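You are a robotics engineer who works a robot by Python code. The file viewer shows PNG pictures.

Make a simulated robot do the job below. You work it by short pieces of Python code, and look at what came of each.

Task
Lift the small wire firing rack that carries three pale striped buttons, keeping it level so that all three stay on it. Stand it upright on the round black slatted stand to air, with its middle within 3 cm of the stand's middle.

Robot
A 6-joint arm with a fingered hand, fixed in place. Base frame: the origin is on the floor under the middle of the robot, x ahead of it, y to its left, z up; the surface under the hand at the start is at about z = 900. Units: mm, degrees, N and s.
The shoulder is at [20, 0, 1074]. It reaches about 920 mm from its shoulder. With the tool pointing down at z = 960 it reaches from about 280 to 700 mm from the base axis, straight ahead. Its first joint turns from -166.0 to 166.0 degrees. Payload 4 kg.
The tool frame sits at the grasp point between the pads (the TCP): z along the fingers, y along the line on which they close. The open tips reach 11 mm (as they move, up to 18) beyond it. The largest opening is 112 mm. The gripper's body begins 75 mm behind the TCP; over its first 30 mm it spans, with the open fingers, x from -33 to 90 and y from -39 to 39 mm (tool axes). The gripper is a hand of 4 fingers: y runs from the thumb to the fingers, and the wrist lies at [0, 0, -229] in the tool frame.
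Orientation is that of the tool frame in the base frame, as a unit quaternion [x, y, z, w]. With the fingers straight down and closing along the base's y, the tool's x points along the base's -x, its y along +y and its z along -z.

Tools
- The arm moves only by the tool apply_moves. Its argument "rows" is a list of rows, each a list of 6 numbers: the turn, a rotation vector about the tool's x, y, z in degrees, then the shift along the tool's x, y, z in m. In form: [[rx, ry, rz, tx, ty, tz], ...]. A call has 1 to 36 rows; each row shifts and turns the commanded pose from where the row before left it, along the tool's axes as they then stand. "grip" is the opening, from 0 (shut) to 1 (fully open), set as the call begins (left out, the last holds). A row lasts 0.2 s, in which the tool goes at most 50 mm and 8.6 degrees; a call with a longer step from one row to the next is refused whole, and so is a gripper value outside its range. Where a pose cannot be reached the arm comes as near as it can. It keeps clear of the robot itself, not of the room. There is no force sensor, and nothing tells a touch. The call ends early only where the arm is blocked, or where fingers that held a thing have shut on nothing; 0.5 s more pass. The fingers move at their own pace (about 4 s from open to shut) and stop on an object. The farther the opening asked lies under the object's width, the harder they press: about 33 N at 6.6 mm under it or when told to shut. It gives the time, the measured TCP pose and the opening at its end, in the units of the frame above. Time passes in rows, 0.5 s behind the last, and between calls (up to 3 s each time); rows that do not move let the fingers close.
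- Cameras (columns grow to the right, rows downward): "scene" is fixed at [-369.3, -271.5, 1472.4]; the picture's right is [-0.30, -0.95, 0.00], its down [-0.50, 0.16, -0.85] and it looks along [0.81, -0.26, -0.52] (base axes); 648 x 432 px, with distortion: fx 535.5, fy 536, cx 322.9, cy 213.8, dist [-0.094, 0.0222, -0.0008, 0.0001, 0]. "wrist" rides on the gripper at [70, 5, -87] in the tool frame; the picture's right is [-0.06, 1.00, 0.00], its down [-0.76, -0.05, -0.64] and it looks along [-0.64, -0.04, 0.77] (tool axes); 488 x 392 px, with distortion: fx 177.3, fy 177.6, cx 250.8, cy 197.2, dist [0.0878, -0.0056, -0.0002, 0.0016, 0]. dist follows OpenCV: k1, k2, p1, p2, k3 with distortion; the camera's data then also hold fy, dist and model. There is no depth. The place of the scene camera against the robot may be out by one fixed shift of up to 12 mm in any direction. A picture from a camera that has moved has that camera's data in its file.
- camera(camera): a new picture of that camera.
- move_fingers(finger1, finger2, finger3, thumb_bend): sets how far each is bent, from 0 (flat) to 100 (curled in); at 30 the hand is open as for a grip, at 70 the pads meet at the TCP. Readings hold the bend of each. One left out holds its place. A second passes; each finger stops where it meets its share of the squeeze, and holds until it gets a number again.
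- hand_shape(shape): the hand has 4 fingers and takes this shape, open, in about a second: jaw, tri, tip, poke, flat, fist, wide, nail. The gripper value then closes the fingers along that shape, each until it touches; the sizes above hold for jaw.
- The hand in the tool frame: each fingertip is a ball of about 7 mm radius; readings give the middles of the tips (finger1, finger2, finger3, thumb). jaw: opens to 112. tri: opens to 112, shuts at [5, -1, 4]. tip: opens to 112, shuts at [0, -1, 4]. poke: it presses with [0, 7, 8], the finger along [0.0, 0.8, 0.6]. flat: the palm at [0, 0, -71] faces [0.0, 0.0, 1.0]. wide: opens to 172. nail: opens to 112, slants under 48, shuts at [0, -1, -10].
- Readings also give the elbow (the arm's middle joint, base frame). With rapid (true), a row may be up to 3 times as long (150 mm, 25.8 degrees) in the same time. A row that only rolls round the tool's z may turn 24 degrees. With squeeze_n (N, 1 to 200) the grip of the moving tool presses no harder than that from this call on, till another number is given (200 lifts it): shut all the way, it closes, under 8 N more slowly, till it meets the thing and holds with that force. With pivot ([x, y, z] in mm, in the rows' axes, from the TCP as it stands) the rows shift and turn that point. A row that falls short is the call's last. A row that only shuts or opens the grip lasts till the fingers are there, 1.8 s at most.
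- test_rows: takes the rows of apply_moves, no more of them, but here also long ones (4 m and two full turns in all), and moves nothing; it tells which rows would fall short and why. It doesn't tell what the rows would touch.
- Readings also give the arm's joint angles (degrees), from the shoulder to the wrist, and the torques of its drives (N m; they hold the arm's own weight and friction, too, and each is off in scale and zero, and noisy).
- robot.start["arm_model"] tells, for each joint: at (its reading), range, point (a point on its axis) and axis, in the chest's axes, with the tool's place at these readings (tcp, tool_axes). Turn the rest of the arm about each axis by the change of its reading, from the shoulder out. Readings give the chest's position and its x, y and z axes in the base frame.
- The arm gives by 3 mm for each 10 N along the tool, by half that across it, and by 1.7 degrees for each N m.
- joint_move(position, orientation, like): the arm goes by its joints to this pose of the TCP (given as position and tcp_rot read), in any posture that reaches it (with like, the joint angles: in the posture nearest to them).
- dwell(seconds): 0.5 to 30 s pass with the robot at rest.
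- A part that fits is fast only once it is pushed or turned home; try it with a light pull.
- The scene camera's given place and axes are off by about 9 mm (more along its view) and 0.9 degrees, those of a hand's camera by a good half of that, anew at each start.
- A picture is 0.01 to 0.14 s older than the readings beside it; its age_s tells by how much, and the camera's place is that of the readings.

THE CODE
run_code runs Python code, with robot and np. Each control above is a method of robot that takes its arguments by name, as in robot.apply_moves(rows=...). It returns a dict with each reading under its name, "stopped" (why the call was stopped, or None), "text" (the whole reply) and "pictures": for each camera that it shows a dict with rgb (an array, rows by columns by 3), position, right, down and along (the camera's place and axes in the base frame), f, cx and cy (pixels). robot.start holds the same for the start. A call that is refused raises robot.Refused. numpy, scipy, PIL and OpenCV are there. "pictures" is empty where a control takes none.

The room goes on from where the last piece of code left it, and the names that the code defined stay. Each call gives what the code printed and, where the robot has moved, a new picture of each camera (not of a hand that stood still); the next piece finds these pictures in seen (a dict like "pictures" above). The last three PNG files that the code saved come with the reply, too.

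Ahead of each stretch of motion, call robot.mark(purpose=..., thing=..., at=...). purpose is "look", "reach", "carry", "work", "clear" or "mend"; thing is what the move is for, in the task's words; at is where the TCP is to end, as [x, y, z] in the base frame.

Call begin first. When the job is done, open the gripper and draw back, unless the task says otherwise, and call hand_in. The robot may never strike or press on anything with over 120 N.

Request:
begin()

```text
The code runs in /workdir/runs/start0.
t: 0.0
position: [238.7, -319.5, 1184.0]
tcp_rot: [0.0, 1.0, 0.001, -0.001]
opening: 111.9
shape: jaw
bend: [30.0, 30.0, 30.0, 30.0]
fingertips: [[19.1, 61.8, 6.0], [-0.1, 61.8, 5.6], [-18.8, 62.0, 5.6], [0.1, -63.8, 3.0]]
joint angles: [55.7, 7.4, 0.0, 97.7, -0.2, 74.9, -145.5]
joint torques: [-0.57, -9.87, -0.15, -5.63, 0.0, -0.07, -0.1]
elbow: [69.8, -70.8, 1455.1]
chest position: [0.5, -0.7, 1073.3]
chest axes: [[1.0, 0.0002, 0.0], [-0.0002, 1.0, 0.0], [0.0, 0.0, 1.0]]
at 0 s; pictures: scene, wrist
```

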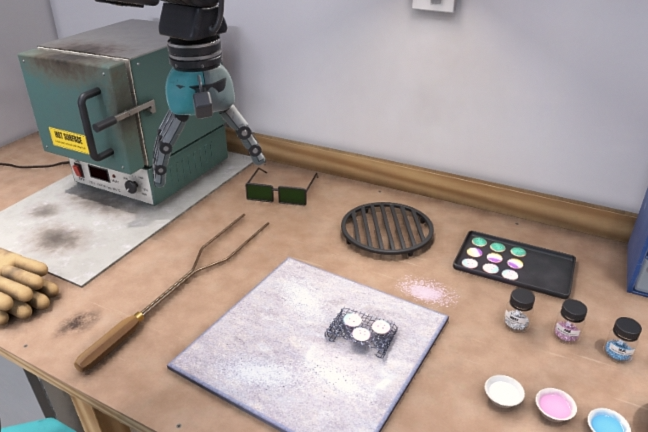

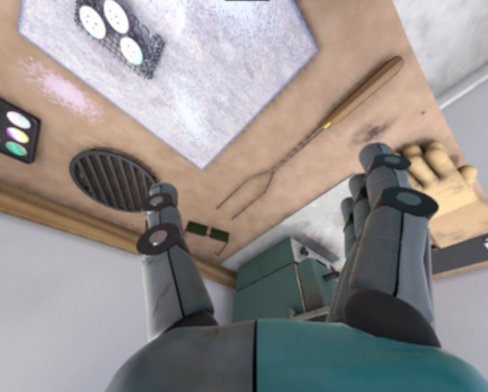

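```python
import cv2, json
from PIL import Image
print(robot.start.keys())
for k,v in robot.start.items():
    if k not in ('pictures','text'): print(k, v)
for n,p in robot.start['pictures'].items():
    print(n, {k:v for k,v in p.items() if k!='rgb'})
S=robot.start['pictures']['scene']; W=robot.start['pictures']['wrist']
def crop(p,x0,y0,x1,y1,s,name):
    im=Image.fromarray(np.asarray(p['rgb']).astype(np.uint8)).crop((x0,y0,x1,y1)).resize(((x1-x0)*s,(y1-y0)*s),Image.BICUBIC); im.save(name)
crop(S,310,290,410,370,10,'a.png')
crop(W,50,0,190,100,8,'b.png')
crop(S,325,185,450,275,8,'c.png')
```

```text
dict_keys(['stopped', 'text', 't', 'position', 'tcp_rot', 'opening', 'shape', 'bend', 'fingertips', 'joint angles', 'joint torques', 'elbow', 'chest position', 'chest axes', 'pictures', 'arm_model'])
stopped None
t 0.0
position [238.7, -319.5, 1184.0]
tcp_rot [0.0, 1.0, 0.001, -0.001]
opening 111.9
shape jaw
bend [30.0, 30.0, 30.0, 30.0]
fingertips [[19.1, 61.8, 6.0], [-0.1, 61.8, 5.6], [-18.8, 62.0, 5.6], [0.1, -63.8, 3.0]]
joint angles [55.7, 7.4, 0.0, 97.7, -0.2, 74.9, -145.5]
joint torques [-0.57, -9.87, -0.15, -5.63, 0.0, -0.07, -0.1]
elbow [69.8, -70.8, 1455.1]
chest position [0.5, -0.7, 1073.3]
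chest axes [[1.0, 0.0002, 0.0], [-0.0002, 1.0, 0.0], [0.0, 0.0, 1.0]]
arm_model {'at': [55.69, 7.45, 0.0, 97.72, -0.17, 74.87, -145.53], 'range': [[-164.0, 164.0], [-84.0, 118.0], [0.0, 0.0], [2.0, 147.0], [-84.0, 84.0], [-115.0, 115.0], [-172.0, 172.0]], 'point': [[20.0, 0.0, -164.7], [20.0, 0.0, 0.0], [28.5, -12.5, 115.6], [69.2, -72.1, 380.4], [196.5, -258.7, 357.8], [238.9, -320.4, 337.4], [238.9, -320.4, 267.4]], 'axis': [[0.0, 0.0, -1.0], [0.826, 0.5636, 0.0], [0.0, 0.0, 0.0], [0.826, 0.5636, 0.0], [-0.1475, 0.2161, -0.9652], [0.8244, 0.566, 0.0008], [0.0003, 0.0009, -1.0]], 'slides': [False, False, False, False, False, False, False], 'tcp': [239.0, -320.2, 108.7], 'tool_axes': [[-1.0, 0.0001, -0.0003], [0.0001, 1.0, 0.0009], [0.0003, 0.0009, -1.0]]}
scene {'position': array([-369.3, -271.5, 1472.4]), 'right': array([-0.3013, -0.9535,  0.    ]), 'down': array([-0.4956,  0.1566, -0.8543]), 'along': array([ 0.8146, -0.2574, -0.5197]), 'f': 535.5, 'cx': 322.9, 'cy': 213.8, 'fy': 536.0, 'dist': array([-0.094 ,  0.0222, -0.0008,  0.0001,  0.    ]), 'model': 'radial', 'age_s': 0.107}
wrist {'position': array([ 169.6, -315.9, 1271.1]), 'right': array([6.43e-02, 9.98e-01, 9.00e-04]), 'down': array([ 0.7652, -0.0499,  0.6418]), 'along': array([ 0.6406, -0.0406, -0.7668]), 'f': 177.3, 'cx': 250.8, 'cy': 197.2, 'fy': 177.6, 'dist': array([ 0.0878, -0.0056, -0.0002,  0.0016,  0.    ]), 'model': 'radial', 'age_s': 0.092}
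at 0 s; pictures: a.png, b.png, c.png
```

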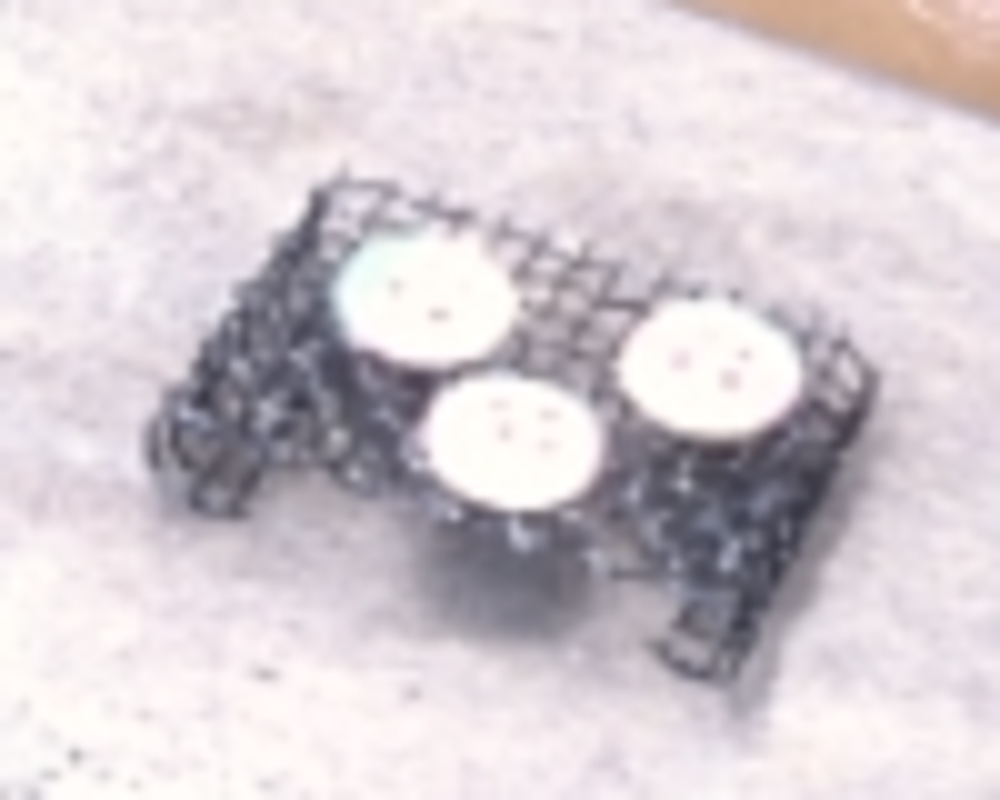

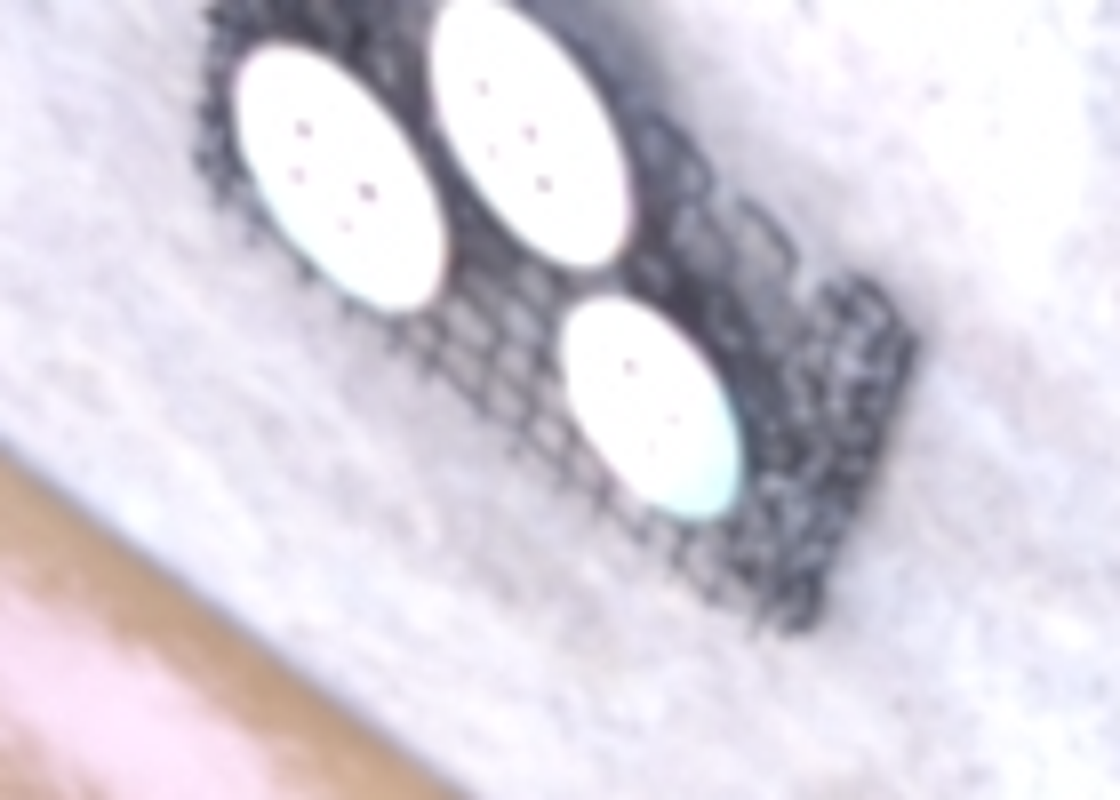

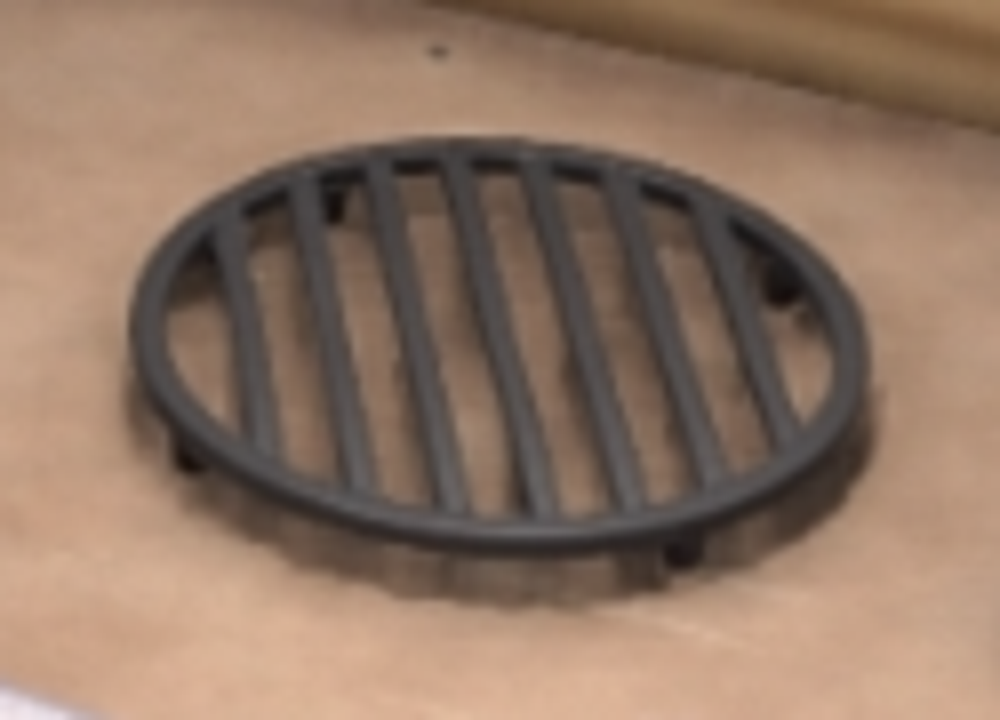

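```python
from scipy.spatial.transform import Rotation as Rot
from scipy.optimize import least_squares
np.set_printoptions(precision=2,suppress=True)
def K(p): return np.array([[p['f'],0,p['cx']],[0,p['fy'],p['cy']],[0,0,1.]])
def Rc(p):
    M=np.array([p['right'],p['down'],p['along']],float); u,s,vt=np.linalg.svd(M); return u@vt
def ray(p,uv):
    x=cv2.undistortPointsIter(np.array([[uv]],float),K(p),np.array(p['dist'],float),None,None,(3,100,1e-9))[0,0]
    d=Rc(p).T@np.array([x[0],x[1],1]); return d/np.linalg.norm(d)
def onz(p,uv,z):
    d=ray(p,uv); o=np.array(p['position'],float); return o+d*(z-o[2])/d[2]
def proj(p,X):
    X=np.atleast_2d(np.array(X,float)); c=(X-np.array(p['position']))@Rc(p).T
    return cv2.projectPoints(c,np.zeros(3),np.zeros(3),K(p),np.array(p['dist'],float))[0][:,0]
def tri(obs):
    A=np.zeros((3,3));b=np.zeros(3)
    for p,uv in obs:
        d=ray(p,uv);M=np.eye(3)-np.outer(d,d);A+=M;b+=M@np.array(p['position'])
    X=np.linalg.solve(A,b)
    return X,[np.round(proj(p,X)[0]-uv,1) for p,uv in obs]
def sc(x,y): return (310+x/10-.5,290+y/10-.5)
def wc(x,y): return (50+x/8-.5,y/8-.5)
for n,a,b in [('b1',sc(425,298),wc(652,405)),('b2',sc(712,368),wc(340,178)),('b3',sc(514,442),wc(530,128)),('c_farleft',sc(330,185),wc(810,630)),('c_nearleft',sc(148,440),wc(918,345)),('c_farright',sc(875,370),wc(200,165)),('tile far',(290,258),(203,168)),('tile left',(167,365),(319,48)),('tile right',(448,316),(19,31)),('forktip',(244,214),(233,218)),('forktip2',(268,223),(217,209))]:
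    print(n,tri([(S,a),(W,b)]))
crop(W,55,135,175,225,8,'a.png')
crop(S,0,0,648,432,2,'b.png')
crop(W,0,0,488,392,3,'c.png')
```

```text
b1 (array([ 173.3 , -485.16,  937.44]), [array([-1.4,  1. ]), array([-2. ,  0.3])])
b2 (array([ 147.16, -519.34,  936.91]), [array([-1.5,  1.2]), array([-2.4,  0.3])])
b3 (array([ 142.22, -486.96,  936.7 ]), [array([-1.6,  1.1]), array([-2.4,  0.2])])
c_farleft (array([ 205.18, -478.97,  931.91]), [array([-3.1,  2. ]), array([-3.9,  0.6])])
c_nearleft (array([ 166.88, -440.32,  928.31]), [array([-1.8,  0.9]), array([-2.2,  0.2])])
c_farright (array([ 145.35, -544.32,  930.47]), [array([-1.6,  1.4]), array([-2.8,  0.3])])
tile far (array([ 372.33, -441.56,  918.28]), [array([-2.1,  1.1]), array([-1.8,  0.5])])
tile left (array([ 185.8 , -218.51,  916.19]), [array([-1.8, -0.2]), array([-1.7, -0.2])])
tile right (array([ 154.62, -634.33,  916.21]), [array([-1.7,  2. ]), array([-3.7,  0.6])])
forktip (array([ 528.46, -390.94,  928.38]), [array([-1.2,  0.4]), array([-0.9,  0.1])])
forktip2 (array([ 506.51, -433.72,  912.45]), [array([-0.9,  0.5]), array([-0.7,  0.2])])
at 0 s; pictures: a.png, b.png, c.png
```

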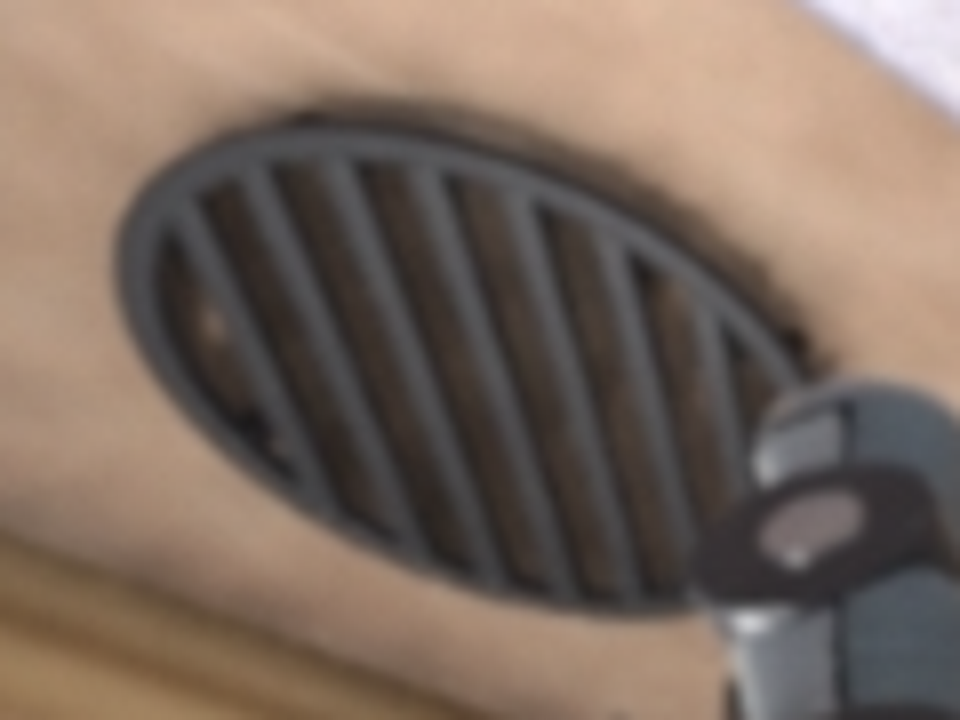

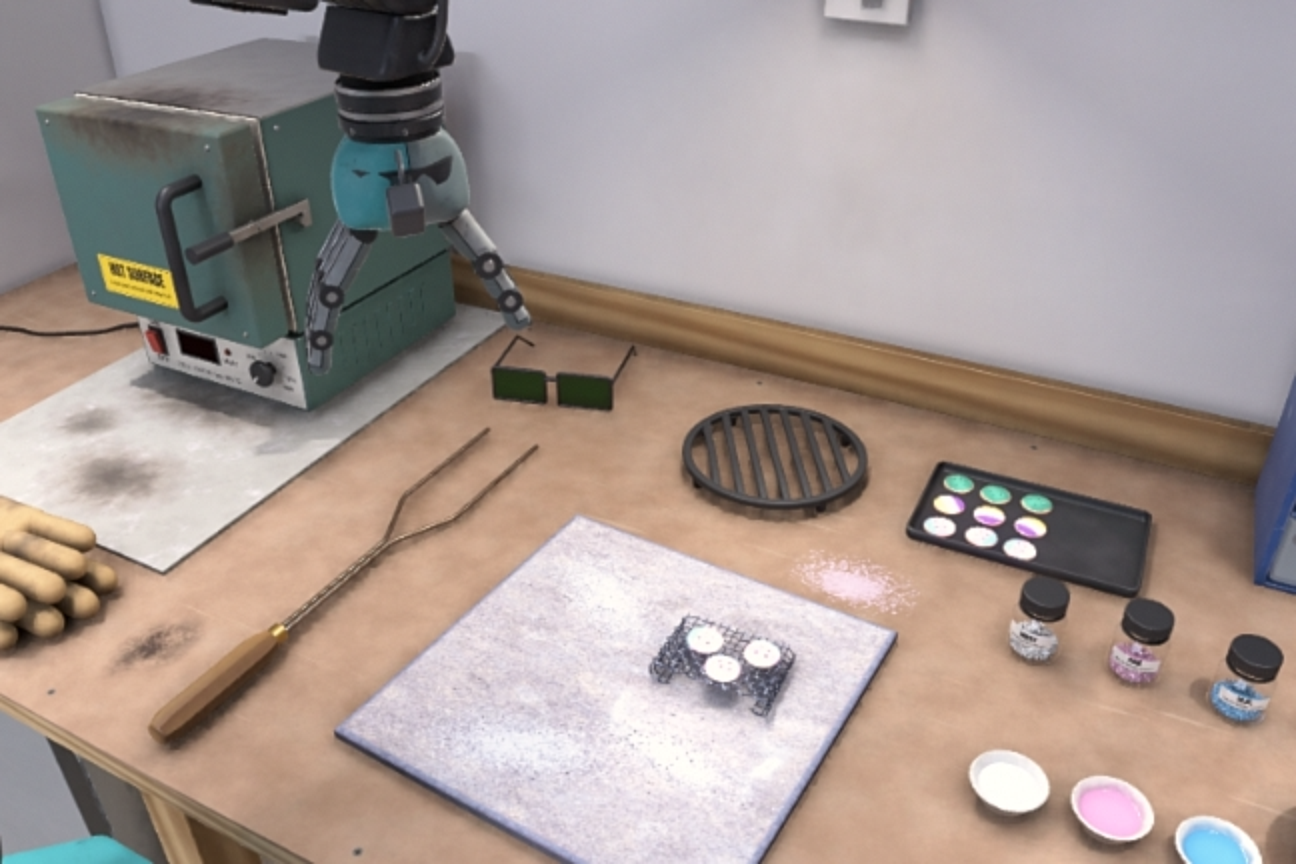

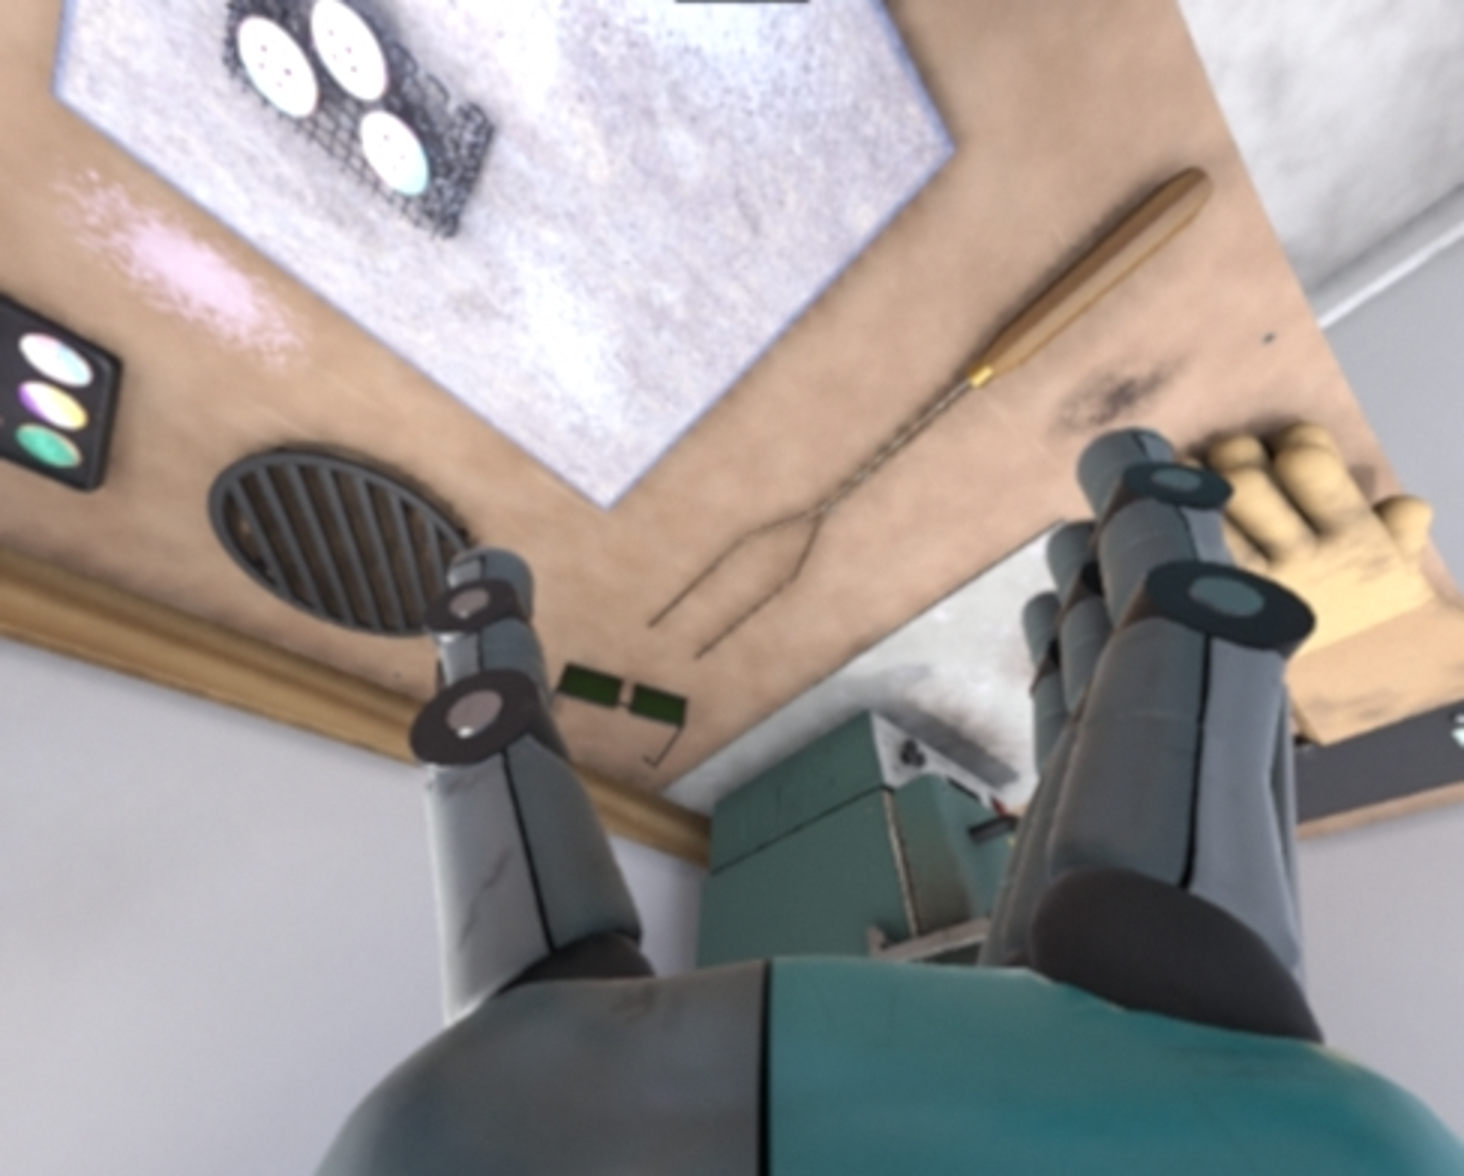

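```python
def ss(x,y): return (325+x/8-.5,185+y/8-.5)
def ws(x,y): return (55+x/8-.5,135+y/8-.5)
# slat ends: near (robot side) and far
sn=[(268,468),(360,508),(455,527),(543,533),(630,527),(712,505),(793,460)]
sf=[(224,205),(300,172),(375,155),(452,147),(532,150),(614,166),(700,195)]
wn=[(703,303),(607,233),(515,187),(425,157),(335,145),(250,155),(180,190)]
wf=[None,None,(632,606),(568,603),(497,590),(418,560),(325,510)]
for a,b in zip(sn+sf,wn+wf):
    if b: print(tri([(S,ss(*a)),(W,ws(*b))]))
for z in (915,920,925):
    N=np.array([onz(S,ss(*a),z) for a in sn]);F=np.array([onz(S,ss(*a),z) for a in sf])
    d=(F-N); print(z,'centre',(N+F).mean(0)/2,'ang',np.degrees(np.arctan2(d[:,1],d[:,0])),'len',np.linalg.norm(d,axis=1))
    print(np.linalg.norm(np.diff((N+F)/2,axis=0),axis=1))
print([m for m in dir(robot) if not m.startswith('_')])
R0=Rot.from_quat(robot.start['tcp_rot']);P0=np.array(robot.start['position'])
tips=P0+R0.apply(np.array(robot.start['fingertips']))
print(proj(S,tips)*2+.5, proj(W,tips)*3+1)
```

```text
(array([ 372.52, -571.62,  924.41]), [array([-0.4,  0.5]), array([-0.5,  0.3])])
(array([ 349.18, -584.59,  926.24]), [array([-0.4,  0.5]), array([-0.5,  0.3])])
(array([ 335.74, -601.38,  925.93]), [array([-0.6,  0.7]), array([-0.8,  0.4])])
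(array([ 326.85, -618.4 ,  926.29]), [array([-0.7,  0.9]), array([-1. ,  0.5])])
(array([ 323.05, -637.65,  926.23]), [array([-0.7,  0.9]), array([-1.1,  0.5])])
(array([ 324.83, -658.56,  926.56]), [array([-0.6,  0.9]), array([-1. ,  0.5])])
(array([ 334.26, -682.75,  926.36]), [array([-0.9,  1.4]), array([-1.6,  0.9])])
(array([ 477.33, -638.64,  934.25]), [array([-0.7,  1.2]), array([-1. ,  0.8])])
(array([ 476.02, -658.67,  933.24]), [array([-0.8,  1.4]), array([-1.2,  1. ])])
(array([ 470.05, -677.88,  932.17]), [array([-0.8,  1.5]), array([-1.2,  1. ])])
(array([ 456.31, -693.95,  932.16]), [array([-0.8,  1.6]), array([-1.4,  1.1])])
(array([ 434.03, -706.53,  933.86]), [array([-0.9,  1.8]), array([-1.6,  1.2])])
915 centre [ 426.37 -651.84  915.  ] ang [-15.3  -15.9  -15.73 -16.02 -16.22 -16.26 -15.32] len [117.65 150.14 166.32 172.81 168.99 152.23 119.65]
[20.14 20.43 19.99 20.29 20.06 20.88]
920 centre [ 419.23 -648.43  920.  ] ang [-15.3  -15.9  -15.73 -16.02 -16.22 -16.26 -15.32] len [116.6  148.79 164.83 171.26 167.48 150.86 118.58]
[19.96 20.24 19.81 20.11 19.88 20.69]
925 centre [ 412.1  -645.02  925.  ] ang [-15.3  -15.9  -15.73 -16.02 -16.22 -16.26 -15.32] len [115.54 147.44 163.34 169.71 165.96 149.5  117.51]
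[19.78 20.06 19.63 19.93 19.7  20.5 ]
['Refused', 'start']
[[324.65 363.31]
 [322.91 348.68]
 [321.08 335.71]
 [525.16 317.67]] [[1088.82  459.31]
 [1056.23  547.04]
 [1032.08  613.95]
 [ 458.74  584.32]]
at 0 s; pictures: none, as the robot has not moved
```

```python
from PIL import ImageDraw
def cropm(p,x0,y0,x1,y1,s,name,pts=(),lines=(),gamma=1.0,r=4):
    a=(255*(np.asarray(p['rgb'])/255.)**gamma).astype(np.uint8)
    im=Image.fromarray(a).crop((x0,y0,x1,y1)).resize(((x1-x0)*s,(y1-y0)*s),Image.BICUBIC)
    d=ImageDraw.Draw(im); f=lambda u:((u[0]-x0+.5)*s,(u[1]-y0+.5)*s)
    for u in pts:
        x,y=f(u); d.ellipse((x-r,y-r,x+r,y+r),outline=(255,0,0))
    for L in lines: d.line([f(u) for u in L],fill=(255,0,0))
    im.save(name)
cropm(S,140,90,280,200,8,'a.png',proj(S,tips),gamma=.8)
cropm(W,125,165,215,265,9,'b.png',proj(W,tips),gamma=.8)
cropm(W,330,130,445,240,9,'c.png',proj(W,tips),gamma=.8)
```

```text
at 0 s; pictures: a.png, b.png, c.png
```

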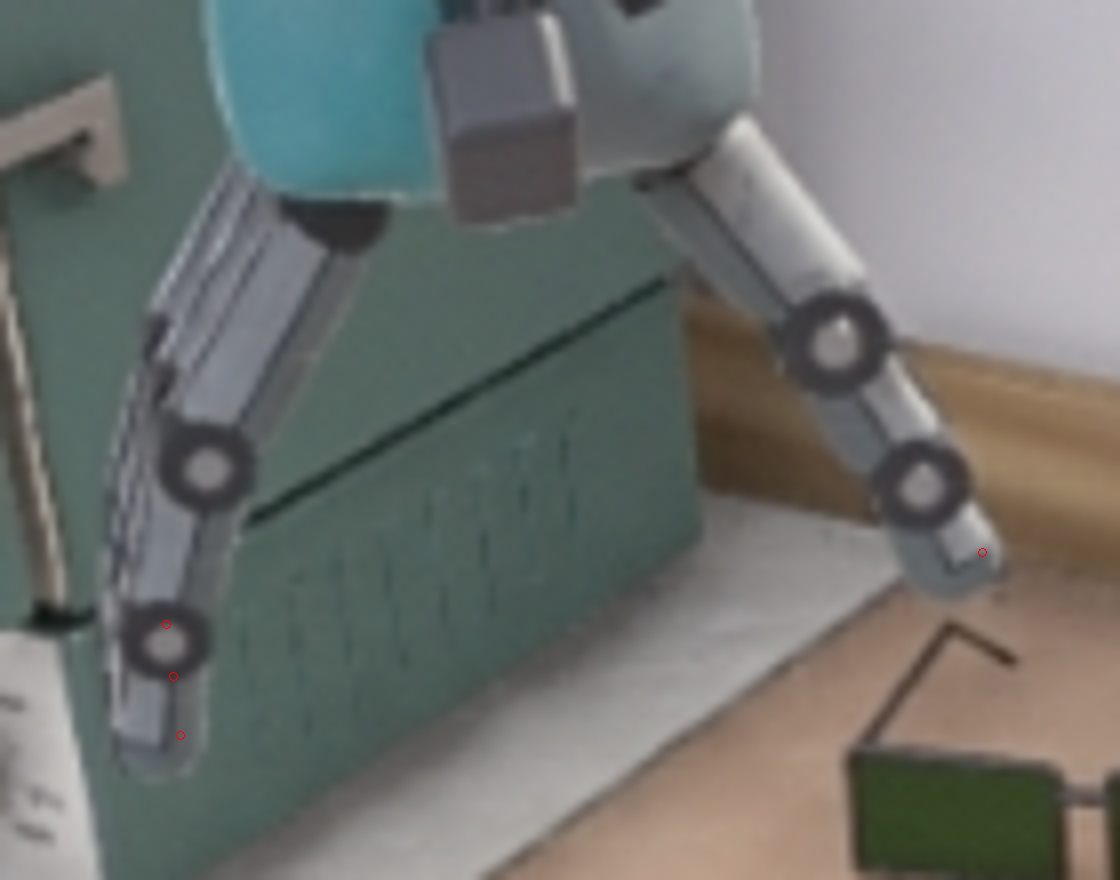

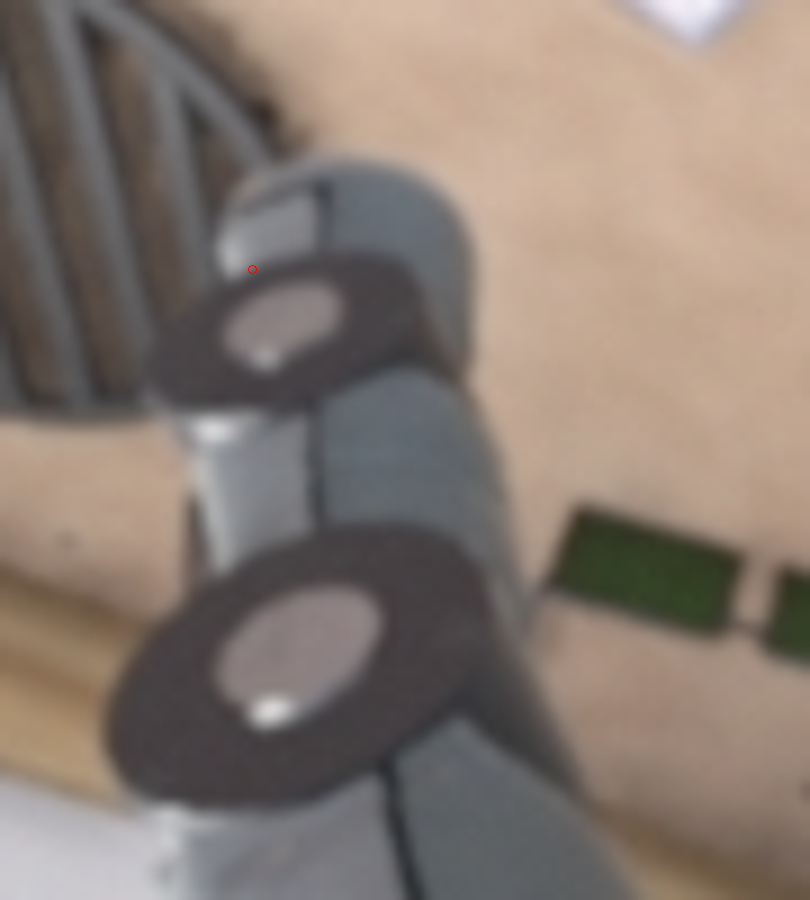

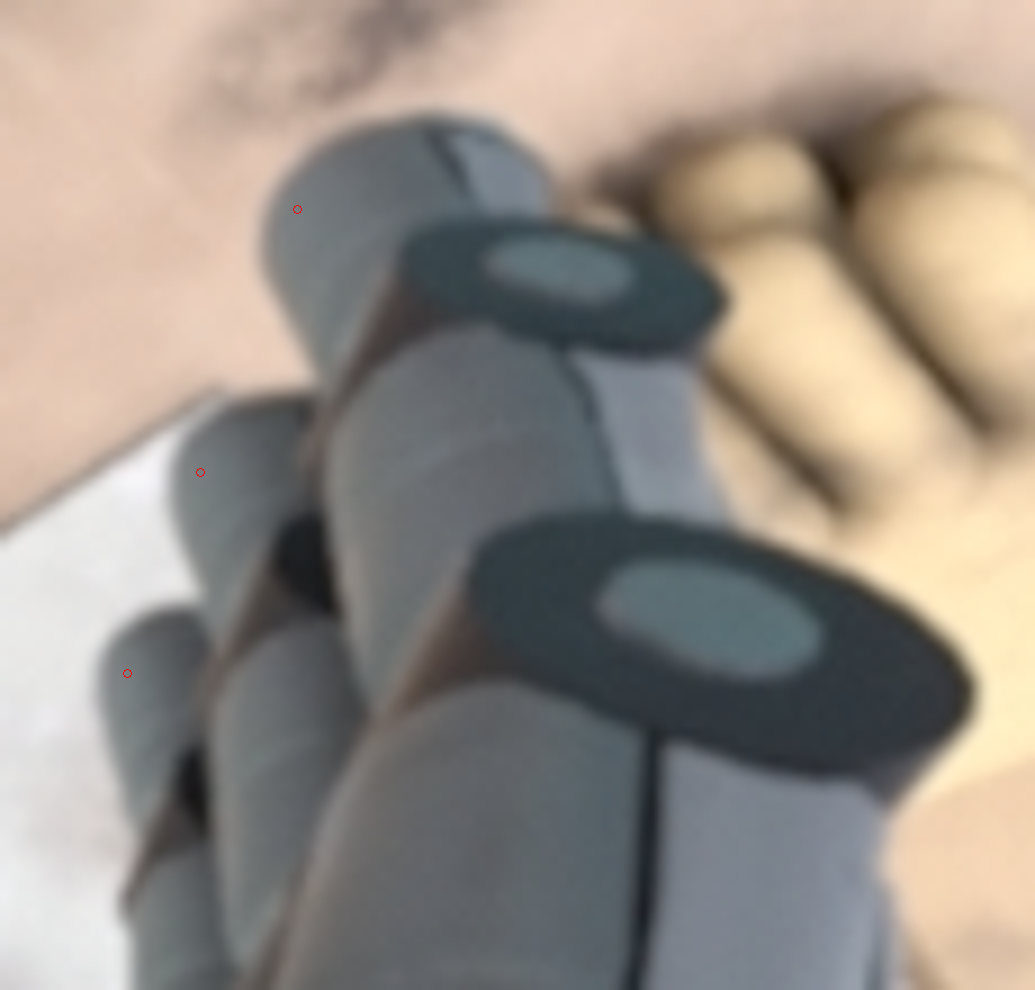

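```python
def cc(x0,y0,s): return lambda x,y:(x0+x/s-.5,y0+y/s-.5)
views={'S':S,'W0':W}
def corr(p,e):
    q=dict(p);R=Rc(p);q['position']=np.array(p['position'])+R.T@e[:3]
    R2=Rot.from_rotvec(np.radians(e[3:6])).as_matrix()@R
    q['right'],q['down'],q['along']=R2;return q
known=[('S',tips[0],cc(140,90,8)(160,735),.7),('S',tips[3],cc(140,90,8)(950,553),.7),
 ('W0',tips[3],cc(125,165,9)(352,268),1.5),('W0',tips[0],cc(330,130,9)(395,232),1.5),('W0',tips[1],cc(330,130,9)(280,490),1.5),('W0',tips[2],cc(330,130,9)(192,690),1.5)]
s2=cc(0,0,2);w3=cc(0,0,3)
feat={'b1':{'S':sc(425,298),'W0':wc(652,405)},'b2':{'S':sc(712,368),'W0':wc(340,178)},'b3':{'S':sc(514,442),'W0':wc(530,128)},
'tf':{'S':s2(578,515),'W0':w3(609,508)},'tl':{'S':s2(335,732),'W0':w3(955,150)},'tr':{'S':s2(897,631),'W0':w3(54,95)},
'f1':{'S':s2(489,429),'W0':w3(697,657)},'f2':{'S':s2(537,446),'W0':w3(650,626)},'fer':{'S':s2(279,633),'W0':w3(982,376)},'screw':{'S':s2(51,691),'W0':w3(1269,338)}}
for i,(a,b) in enumerate(zip(sn+sf,wn+wf)):
    if b: feat['s%d'%i]={'S':ss(*a),'W0':ws(*b)}
def BA(verbose=True):
    names=list(feat)
    X0=np.array([tri([(views[v],uv) for v,uv in feat[n].items()])[0] for n in names])
    idx={v:[i for i,n in enumerate(names) if v in feat[n]] for v in views}
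    uvs={v:np.array([feat[names[i]][v] for i in idx[v]]) for v in views}
    groups=[[i for i,n in enumerate(names) if n in('tf','tl','tr')],[i for i,n in enumerate(names) if n[0]=='s' and n[1:].isdigit()],[i for i,n in enumerate(names) if n in('b1','b2','b3')]]
    def cams(x): return {v:corr(p,x[:6] if v[0]=='S' else x[6:12]) for v,p in views.items()}
    def res(x):
        C=cams(x);X=x[12:].reshape(-1,3)
        r=[x[:3]/np.array([6,6,9]),x[3:6]/.6,x[6:9]/3.5,x[9:12]/.4]
        for v,P,uv,sg in known: r.append((proj(C[v],P)[0]-uv)/sg)
        for v in views:
            if idx[v]: r.append(((proj(C[v],X[idx[v]])-uvs[v])/.5).ravel())
        for g in groups: r.append((X[g,2]-X[g,2].mean())/.5)
        return np.concatenate(r)
    o=least_squares(res,np.r_[np.zeros(12),X0.ravel()],loss='soft_l1',f_scale=2)
    X=dict(zip(names,o.x[12:].reshape(-1,3)))
    if verbose:
        print('scene',o.x[:6],'wrist',o.x[6:12],'rms',np.sqrt(np.mean(o.fun**2)))
        for n in names:
            if n[0]!='k': print(n,X[n])
    return cams(o.x),X,o.x[:12]
C,X,E=BA()
zs=np.mean([X[n][2] for n in X if n[0]=='s' and n[1:].isdigit()])
N=np.array([onz(C['S'],ss(*a),zs) for a in sn]);F=np.array([onz(C['S'],ss(*a),zs) for a in sf]);print('stand',(N+F).mean(0)/2)
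zb=X['b1'][2]
for a in [(330,185),(148,440),(875,370),(750,625)]: print(onz(C['S'],sc(*a),zb-3))
for a in [(185,505),(240,515),(730,680),(665,665)]: print(onz(C['S'],sc(*a),X['tf'][2]+1))
```

```text
scene [ 0.49 -6.42 -7.97  0.68 -0.39 -0.36] wrist [-6.54 -0.51 -1.33 -0.07 -0.19  0.35] rms 0.59945355138461
b1 [ 172.29 -493.    930.78]
b2 [ 145.76 -527.62  930.66]
b3 [ 140.62 -494.55  930.7 ]
tf [ 378.63 -449.36  909.26]
tl [ 185.38 -221.63  909.15]
tr [ 154.28 -646.07  909.23]
f1 [ 550.38 -402.05  907.78]
f2 [ 509.89 -442.2   903.92]
fer [ 291.87 -187.4   918.6 ]
screw [291.68 -17.1  904.86]
s0 [ 375.38 -581.67  915.7 ]
s1 [ 353.04 -596.02  915.8 ]
s2 [ 339.22 -613.11  915.78]
s3 [ 330.45 -630.81  915.8 ]
s4 [ 326.52 -650.5   915.79]
s5 [ 328.5  -672.15  915.81]
s6 [ 338.31 -696.76  915.71]
s9 [ 493.13 -657.47  915.92]
s10 [ 490.63 -677.5   915.89]
s11 [ 483.17 -696.49  915.86]
s12 [ 468.93 -713.12  915.88]
s13 [ 447.55 -727.7   916.  ]
stand [ 410.73 -654.16  915.83]
[ 203.42 -489.23  927.78]
[ 160.3  -445.79  927.78]
[ 140.3  -551.54  927.78]
[  99.7  -513.96  927.78]
[ 162.74 -452.31  910.26]
[ 158.29 -459.33  910.26]
[ 105.84 -514.75  910.26]
[ 111.41 -507.11  910.26]
at 0 s; pictures: none, as the robot has not moved
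```

```python
from scipy.spatial.transform import Slerp
def ori(az,tilt,roll=0):
    # fingers lean by tilt toward azimuth az; closing line level (roll=0)
    return Rot.from_euler('z',az,degrees=True)*Rot.from_euler('y',-tilt,degrees=True)*Rot.from_quat([0,1,0,0])*Rot.from_euler('x',roll,degrees=True)
def rows_from(P,R,poses):
    rows=[]
    for p,r in poses:
        rows.append([float(v) for v in np.r_[(R.inv()*r).as_rotvec(degrees=True),R.inv().apply(np.array(p)-P)/1000]]);P,R=np.array(p,float),r
    return rows
print(ori(-45,22).as_matrix())
for t in (0,18,20,22,24):
    ps=[([140,-489,1000],ori(-45,t)),([154,-503,931],ori(-45,t)),([154,-503,975],ori(-45,t)),([411,-655,975],ori(-68,t)),([411,-655,938],ori(-68,t))]
    r=robot.test_rows(rows=rows_from(P0,R0,ps)); print(t,r['text'])
```

```text
[[-0.66  0.71  0.26]
 [ 0.66  0.71 -0.26]
 [-0.37  0.   -0.93]]
0 would fall short: row 4, 5 (row 4: the arm is stretched; short by 93.0 mm and 7.0 degrees; no clear posture reaches the last pose from here)
fingertips at the last pose, as now bent (base frame): [[462.0, -615.0, 933.0], [469.0, -633.0, 933.0], [476.0, -650.0, 933.0], [352.0, -680.0, 935.0]]
18 would fall short: row 4, 5 (row 4: the arm is stretched; short by 13.0 mm and 1.0 degrees; no clear posture reaches the last pose from here; it does with the tool turned by [-14.0, -6.0, 0.0] degrees about the base axes)
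fingertips at the last pose, as now bent (base frame): [[463.0, -618.0, 927.0], [470.0, -634.0, 933.0], [477.0, -651.0, 939.0], [353.0, -681.0, 935.0]]
20 would fall short: row 4 (row 4: the arm is stretched; short by 4.0 mm and 0.0 degrees; another posture of the arm reaches the last pose)
fingertips at the last pose, as now bent (base frame): [[463.0, -618.0, 926.0], [470.0, -634.0, 933.0], [477.0, -651.0, 940.0], [353.0, -681.0, 935.0]]
22 every row is in reach
fingertips at the last pose, as now bent (base frame): [[463.0, -618.0, 926.0], [470.0, -635.0, 933.0], [477.0, -651.0, 940.0], [353.0, -681.0, 935.0]]
24 every row is in reach
fingertips at the last pose, as now bent (base frame): [[464.0, -619.0, 925.0], [470.0, -635.0, 933.0], [477.0, -651.0, 941.0], [353.0, -681.0, 935.0]]
at 0 s; pictures: scene, wrist
```

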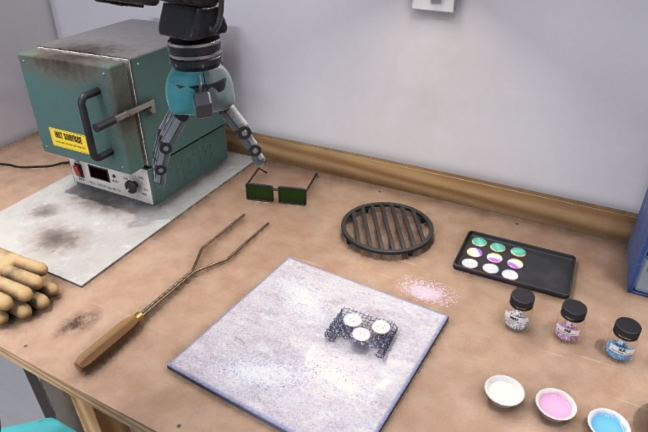

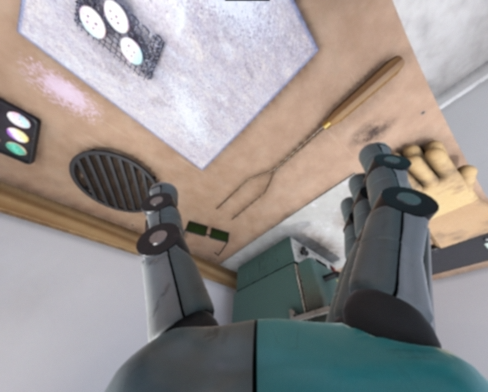

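```python
cmd=[P0.copy(),R0]
def ease(n):
    t=np.arange(1,n+1)/n; return 3*t**2-2*t**3
def line(p,r,n):
    sl=Slerp([0,1],Rot.concatenate([cmd[1],r])); p=np.array(p,float)
    return [(cmd[0]+(p-cmd[0])*s,sl(min(s,1))) for s in ease(n)]
def show(r):
    for k in ('stopped','t','position','tcp_rot','opening','bend','fingertips','joint angles','joint torques'): print(k,r.get(k))
    Rm=Rot.from_quat(r['tcp_rot']);print('err',np.array(r['position'])-cmd[0],(Rm*cmd[1].inv()).as_rotvec(degrees=True))
    print('tips',np.array(r['position'])+Rm.apply(np.array(r['fingertips'])))
def run(poses,**kw):
    r=robot.apply_moves(rows=rows_from(cmd[0],cmd[1],poses),**kw)
    cmd[0],cmd[1]=np.array(poses[-1][0],float),poses[-1][1]; show(r); return r
pre=[143,-492,990]
robot.mark(purpose='reach',thing='small wire firing rack',at=pre)
r1=run(line(pre,ori(-45,22),14))
```

```text
stopped None
t 3.2
position [142.2, -492.0, 989.3]
tcp_rot [0.375, 0.907, -0.074, 0.177]
opening 111.9
bend [30.0, 30.0, 30.0, 30.0]
fingertips [[19.1, 61.8, 6.0], [-0.1, 61.8, 5.6], [-18.8, 62.0, 5.6], [0.1, -63.8, 3.0]]
joint angles [84.4, 27.2, 0.0, 111.8, -14.8, 22.7, -121.4]
joint torques [-0.54, -14.8, -0.12, -4.7, -0.29, -0.26, -0.11]
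err [-0.8  0.  -0.7] [-0.15 -0.02  0.06]
tips [[ 174.92 -437.37  976.46]
 [ 187.41 -449.82  984.06]
 [ 199.82 -461.91  991.1 ]
 [  97.86 -537.89  986.58]]
at 3 s; pictures: scene, wrist
```

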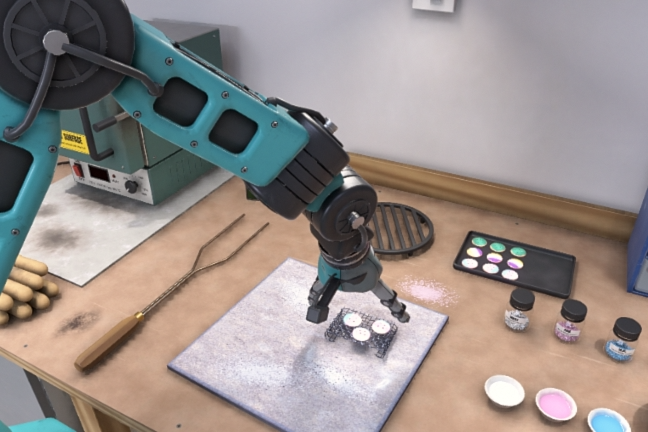

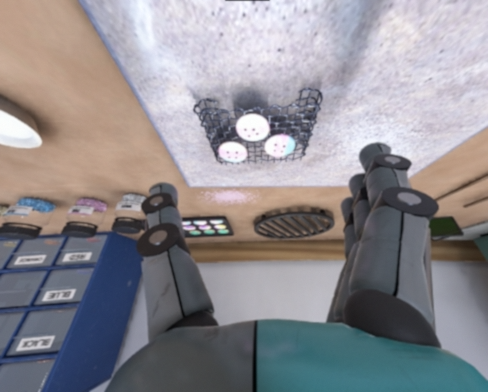

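```python
W1=seen['wrist'];S1=seen['scene']
cropm(W1,180,75,340,195,8,'a.png')
cropm(W1,240,195,350,250,10,'b.png',proj(corr(W1,E[6:]),[X[n] for n in X if n[0]=='s' and n[1:].isdigit()]),gamma=.7)
def tipsof(r): return np.array(r['position'])+Rot.from_quat(r['tcp_rot']).apply(np.array(r['fingertips']))
cropm(S1,290,260,430,370,8,'c.png',proj(C['S'],tipsof(r1)))
print((proj(corr(W1,E[6:]),[X[n] for n in ('b1','b2','b3','tr')])-[180,75]+.5)*8)
```

```text
[[812.8  590.69]
 [430.83 645.17]
 [592.64 445.94]
 [ 73.31 911.25]]
at 3 s; pictures: a.png, b.png, c.png
```

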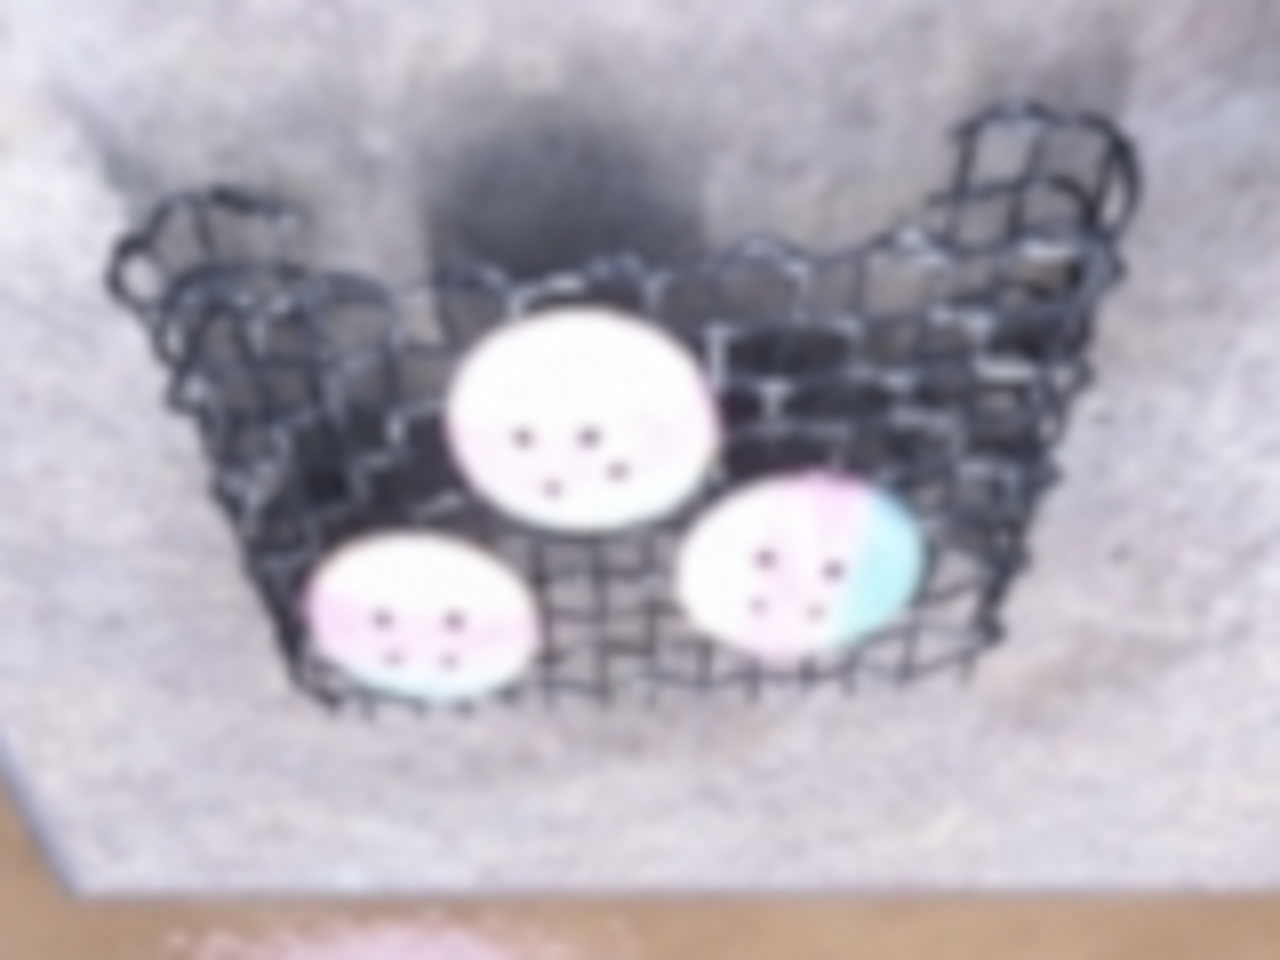

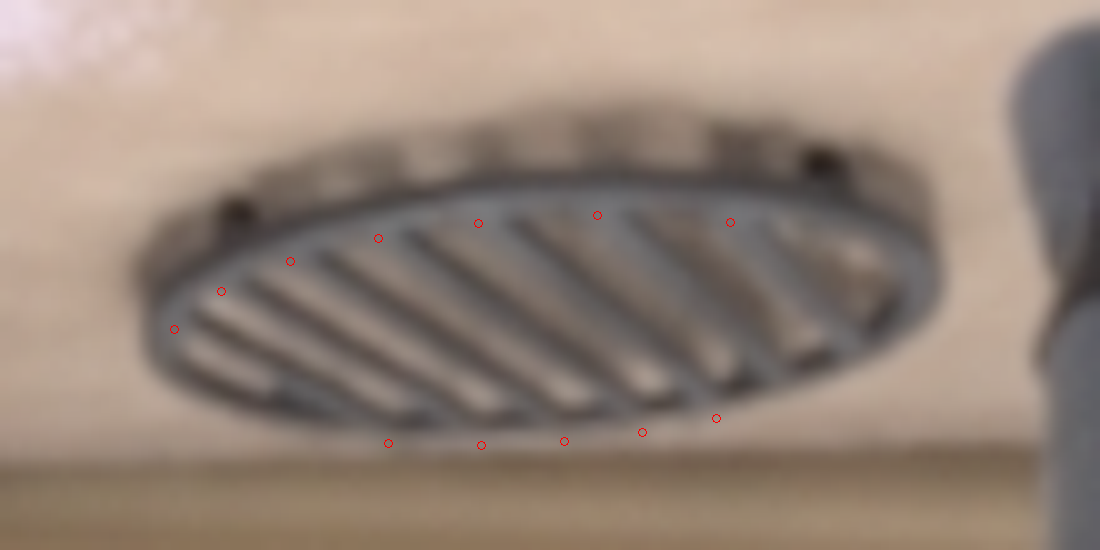

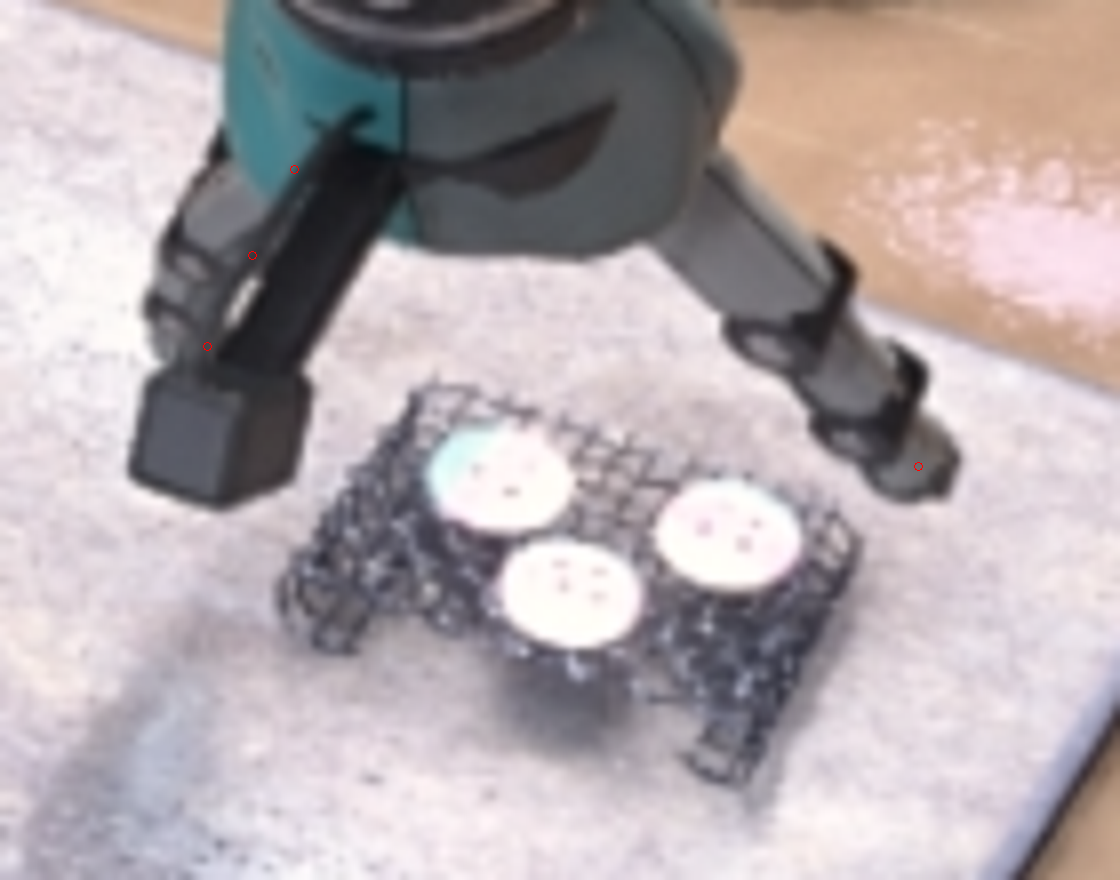

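```python
views['W1']=W1
a1=cc(180,75,8);b1=cc(240,195,10)
feat['b1']['W1']=a1(800,566);feat['b2']['W1']=a1(423,616);feat['b3']['W1']=a1(583,423)
feat['h1']={'S':sc(427,287),'W0':wc(642,408),'W1':a1(793,586)}
feat['h2']={'S':sc(714,357),'W0':wc(328,179),'W1':a1(420,639)}
feat['h3']={'S':sc(526,423),'W0':wc(513,139),'W1':a1(571,458)}
feat['tr']['W1']=a1(75,897)
for i,u in enumerate([(745,205),(605,198),(485,205),(385,222),(297,246),(228,276),(176,315)]): feat['s%d'%i]['W1']=b1(*u)
feat['foot1']={'S':ss(190,462),'W1':b1(822,162),'W0':ws(795,338)}
feat['foot2']={'S':ss(683,557),'W1':b1(238,213)}
known.append(('S',tipsof(r1)[3],cc(290,260,8)(915,462),.8))
C,X,E=BA()
cropm(W1,0,0,488,392,3,'a.png',proj(C['W1'],[X[n] for n in X if n not in('tl','screw','fer')]))
```

```text
scene [  4.47  -4.49 -12.63   0.6   -0.14  -0.41] wrist [-6.   -0.36 -0.48  0.05 -0.22  0.31] rms 0.6897496280904807
b1 [ 173.72 -494.55  926.21]
b2 [ 146.76 -529.19  926.02]
b3 [ 141.85 -496.12  926.27]
tf [ 382.4  -449.74  905.26]
tl [ 186.94 -220.01  905.1 ]
tr [ 155.72 -648.36  905.24]
f1 [ 554.71 -401.36  905.15]
f2 [ 513.79 -441.91  901.2 ]
fer [ 294.69 -185.15  914.6 ]
screw [294.79 -12.54 900.35]
s0 [ 378.59 -581.98  912.62]
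s1 [ 355.94 -596.67  912.66]
s2 [ 341.9  -614.05  912.61]
s3 [ 333.14 -631.96  912.66]
s4 [ 329.21 -651.89  912.66]
s5 [ 331.2  -673.7   912.66]
s6 [ 340.91 -698.63  912.56]
s9 [ 497.19 -659.15  912.83]
s10 [ 494.63 -679.33  912.81]
s11 [ 487.07 -698.45  912.78]
s12 [ 472.66 -715.2   912.8 ]
s13 [ 451.04 -729.89  912.92]
h1 [ 173.96 -495.57  928.17]
h2 [ 147.1  -529.96  928.28]
h3 [ 142.98 -498.72  928.08]
foot1 [ 401.15 -572.71  899.46]
foot2 [ 328.68 -666.04  900.63]
at 3 s; pictures: a.png
```

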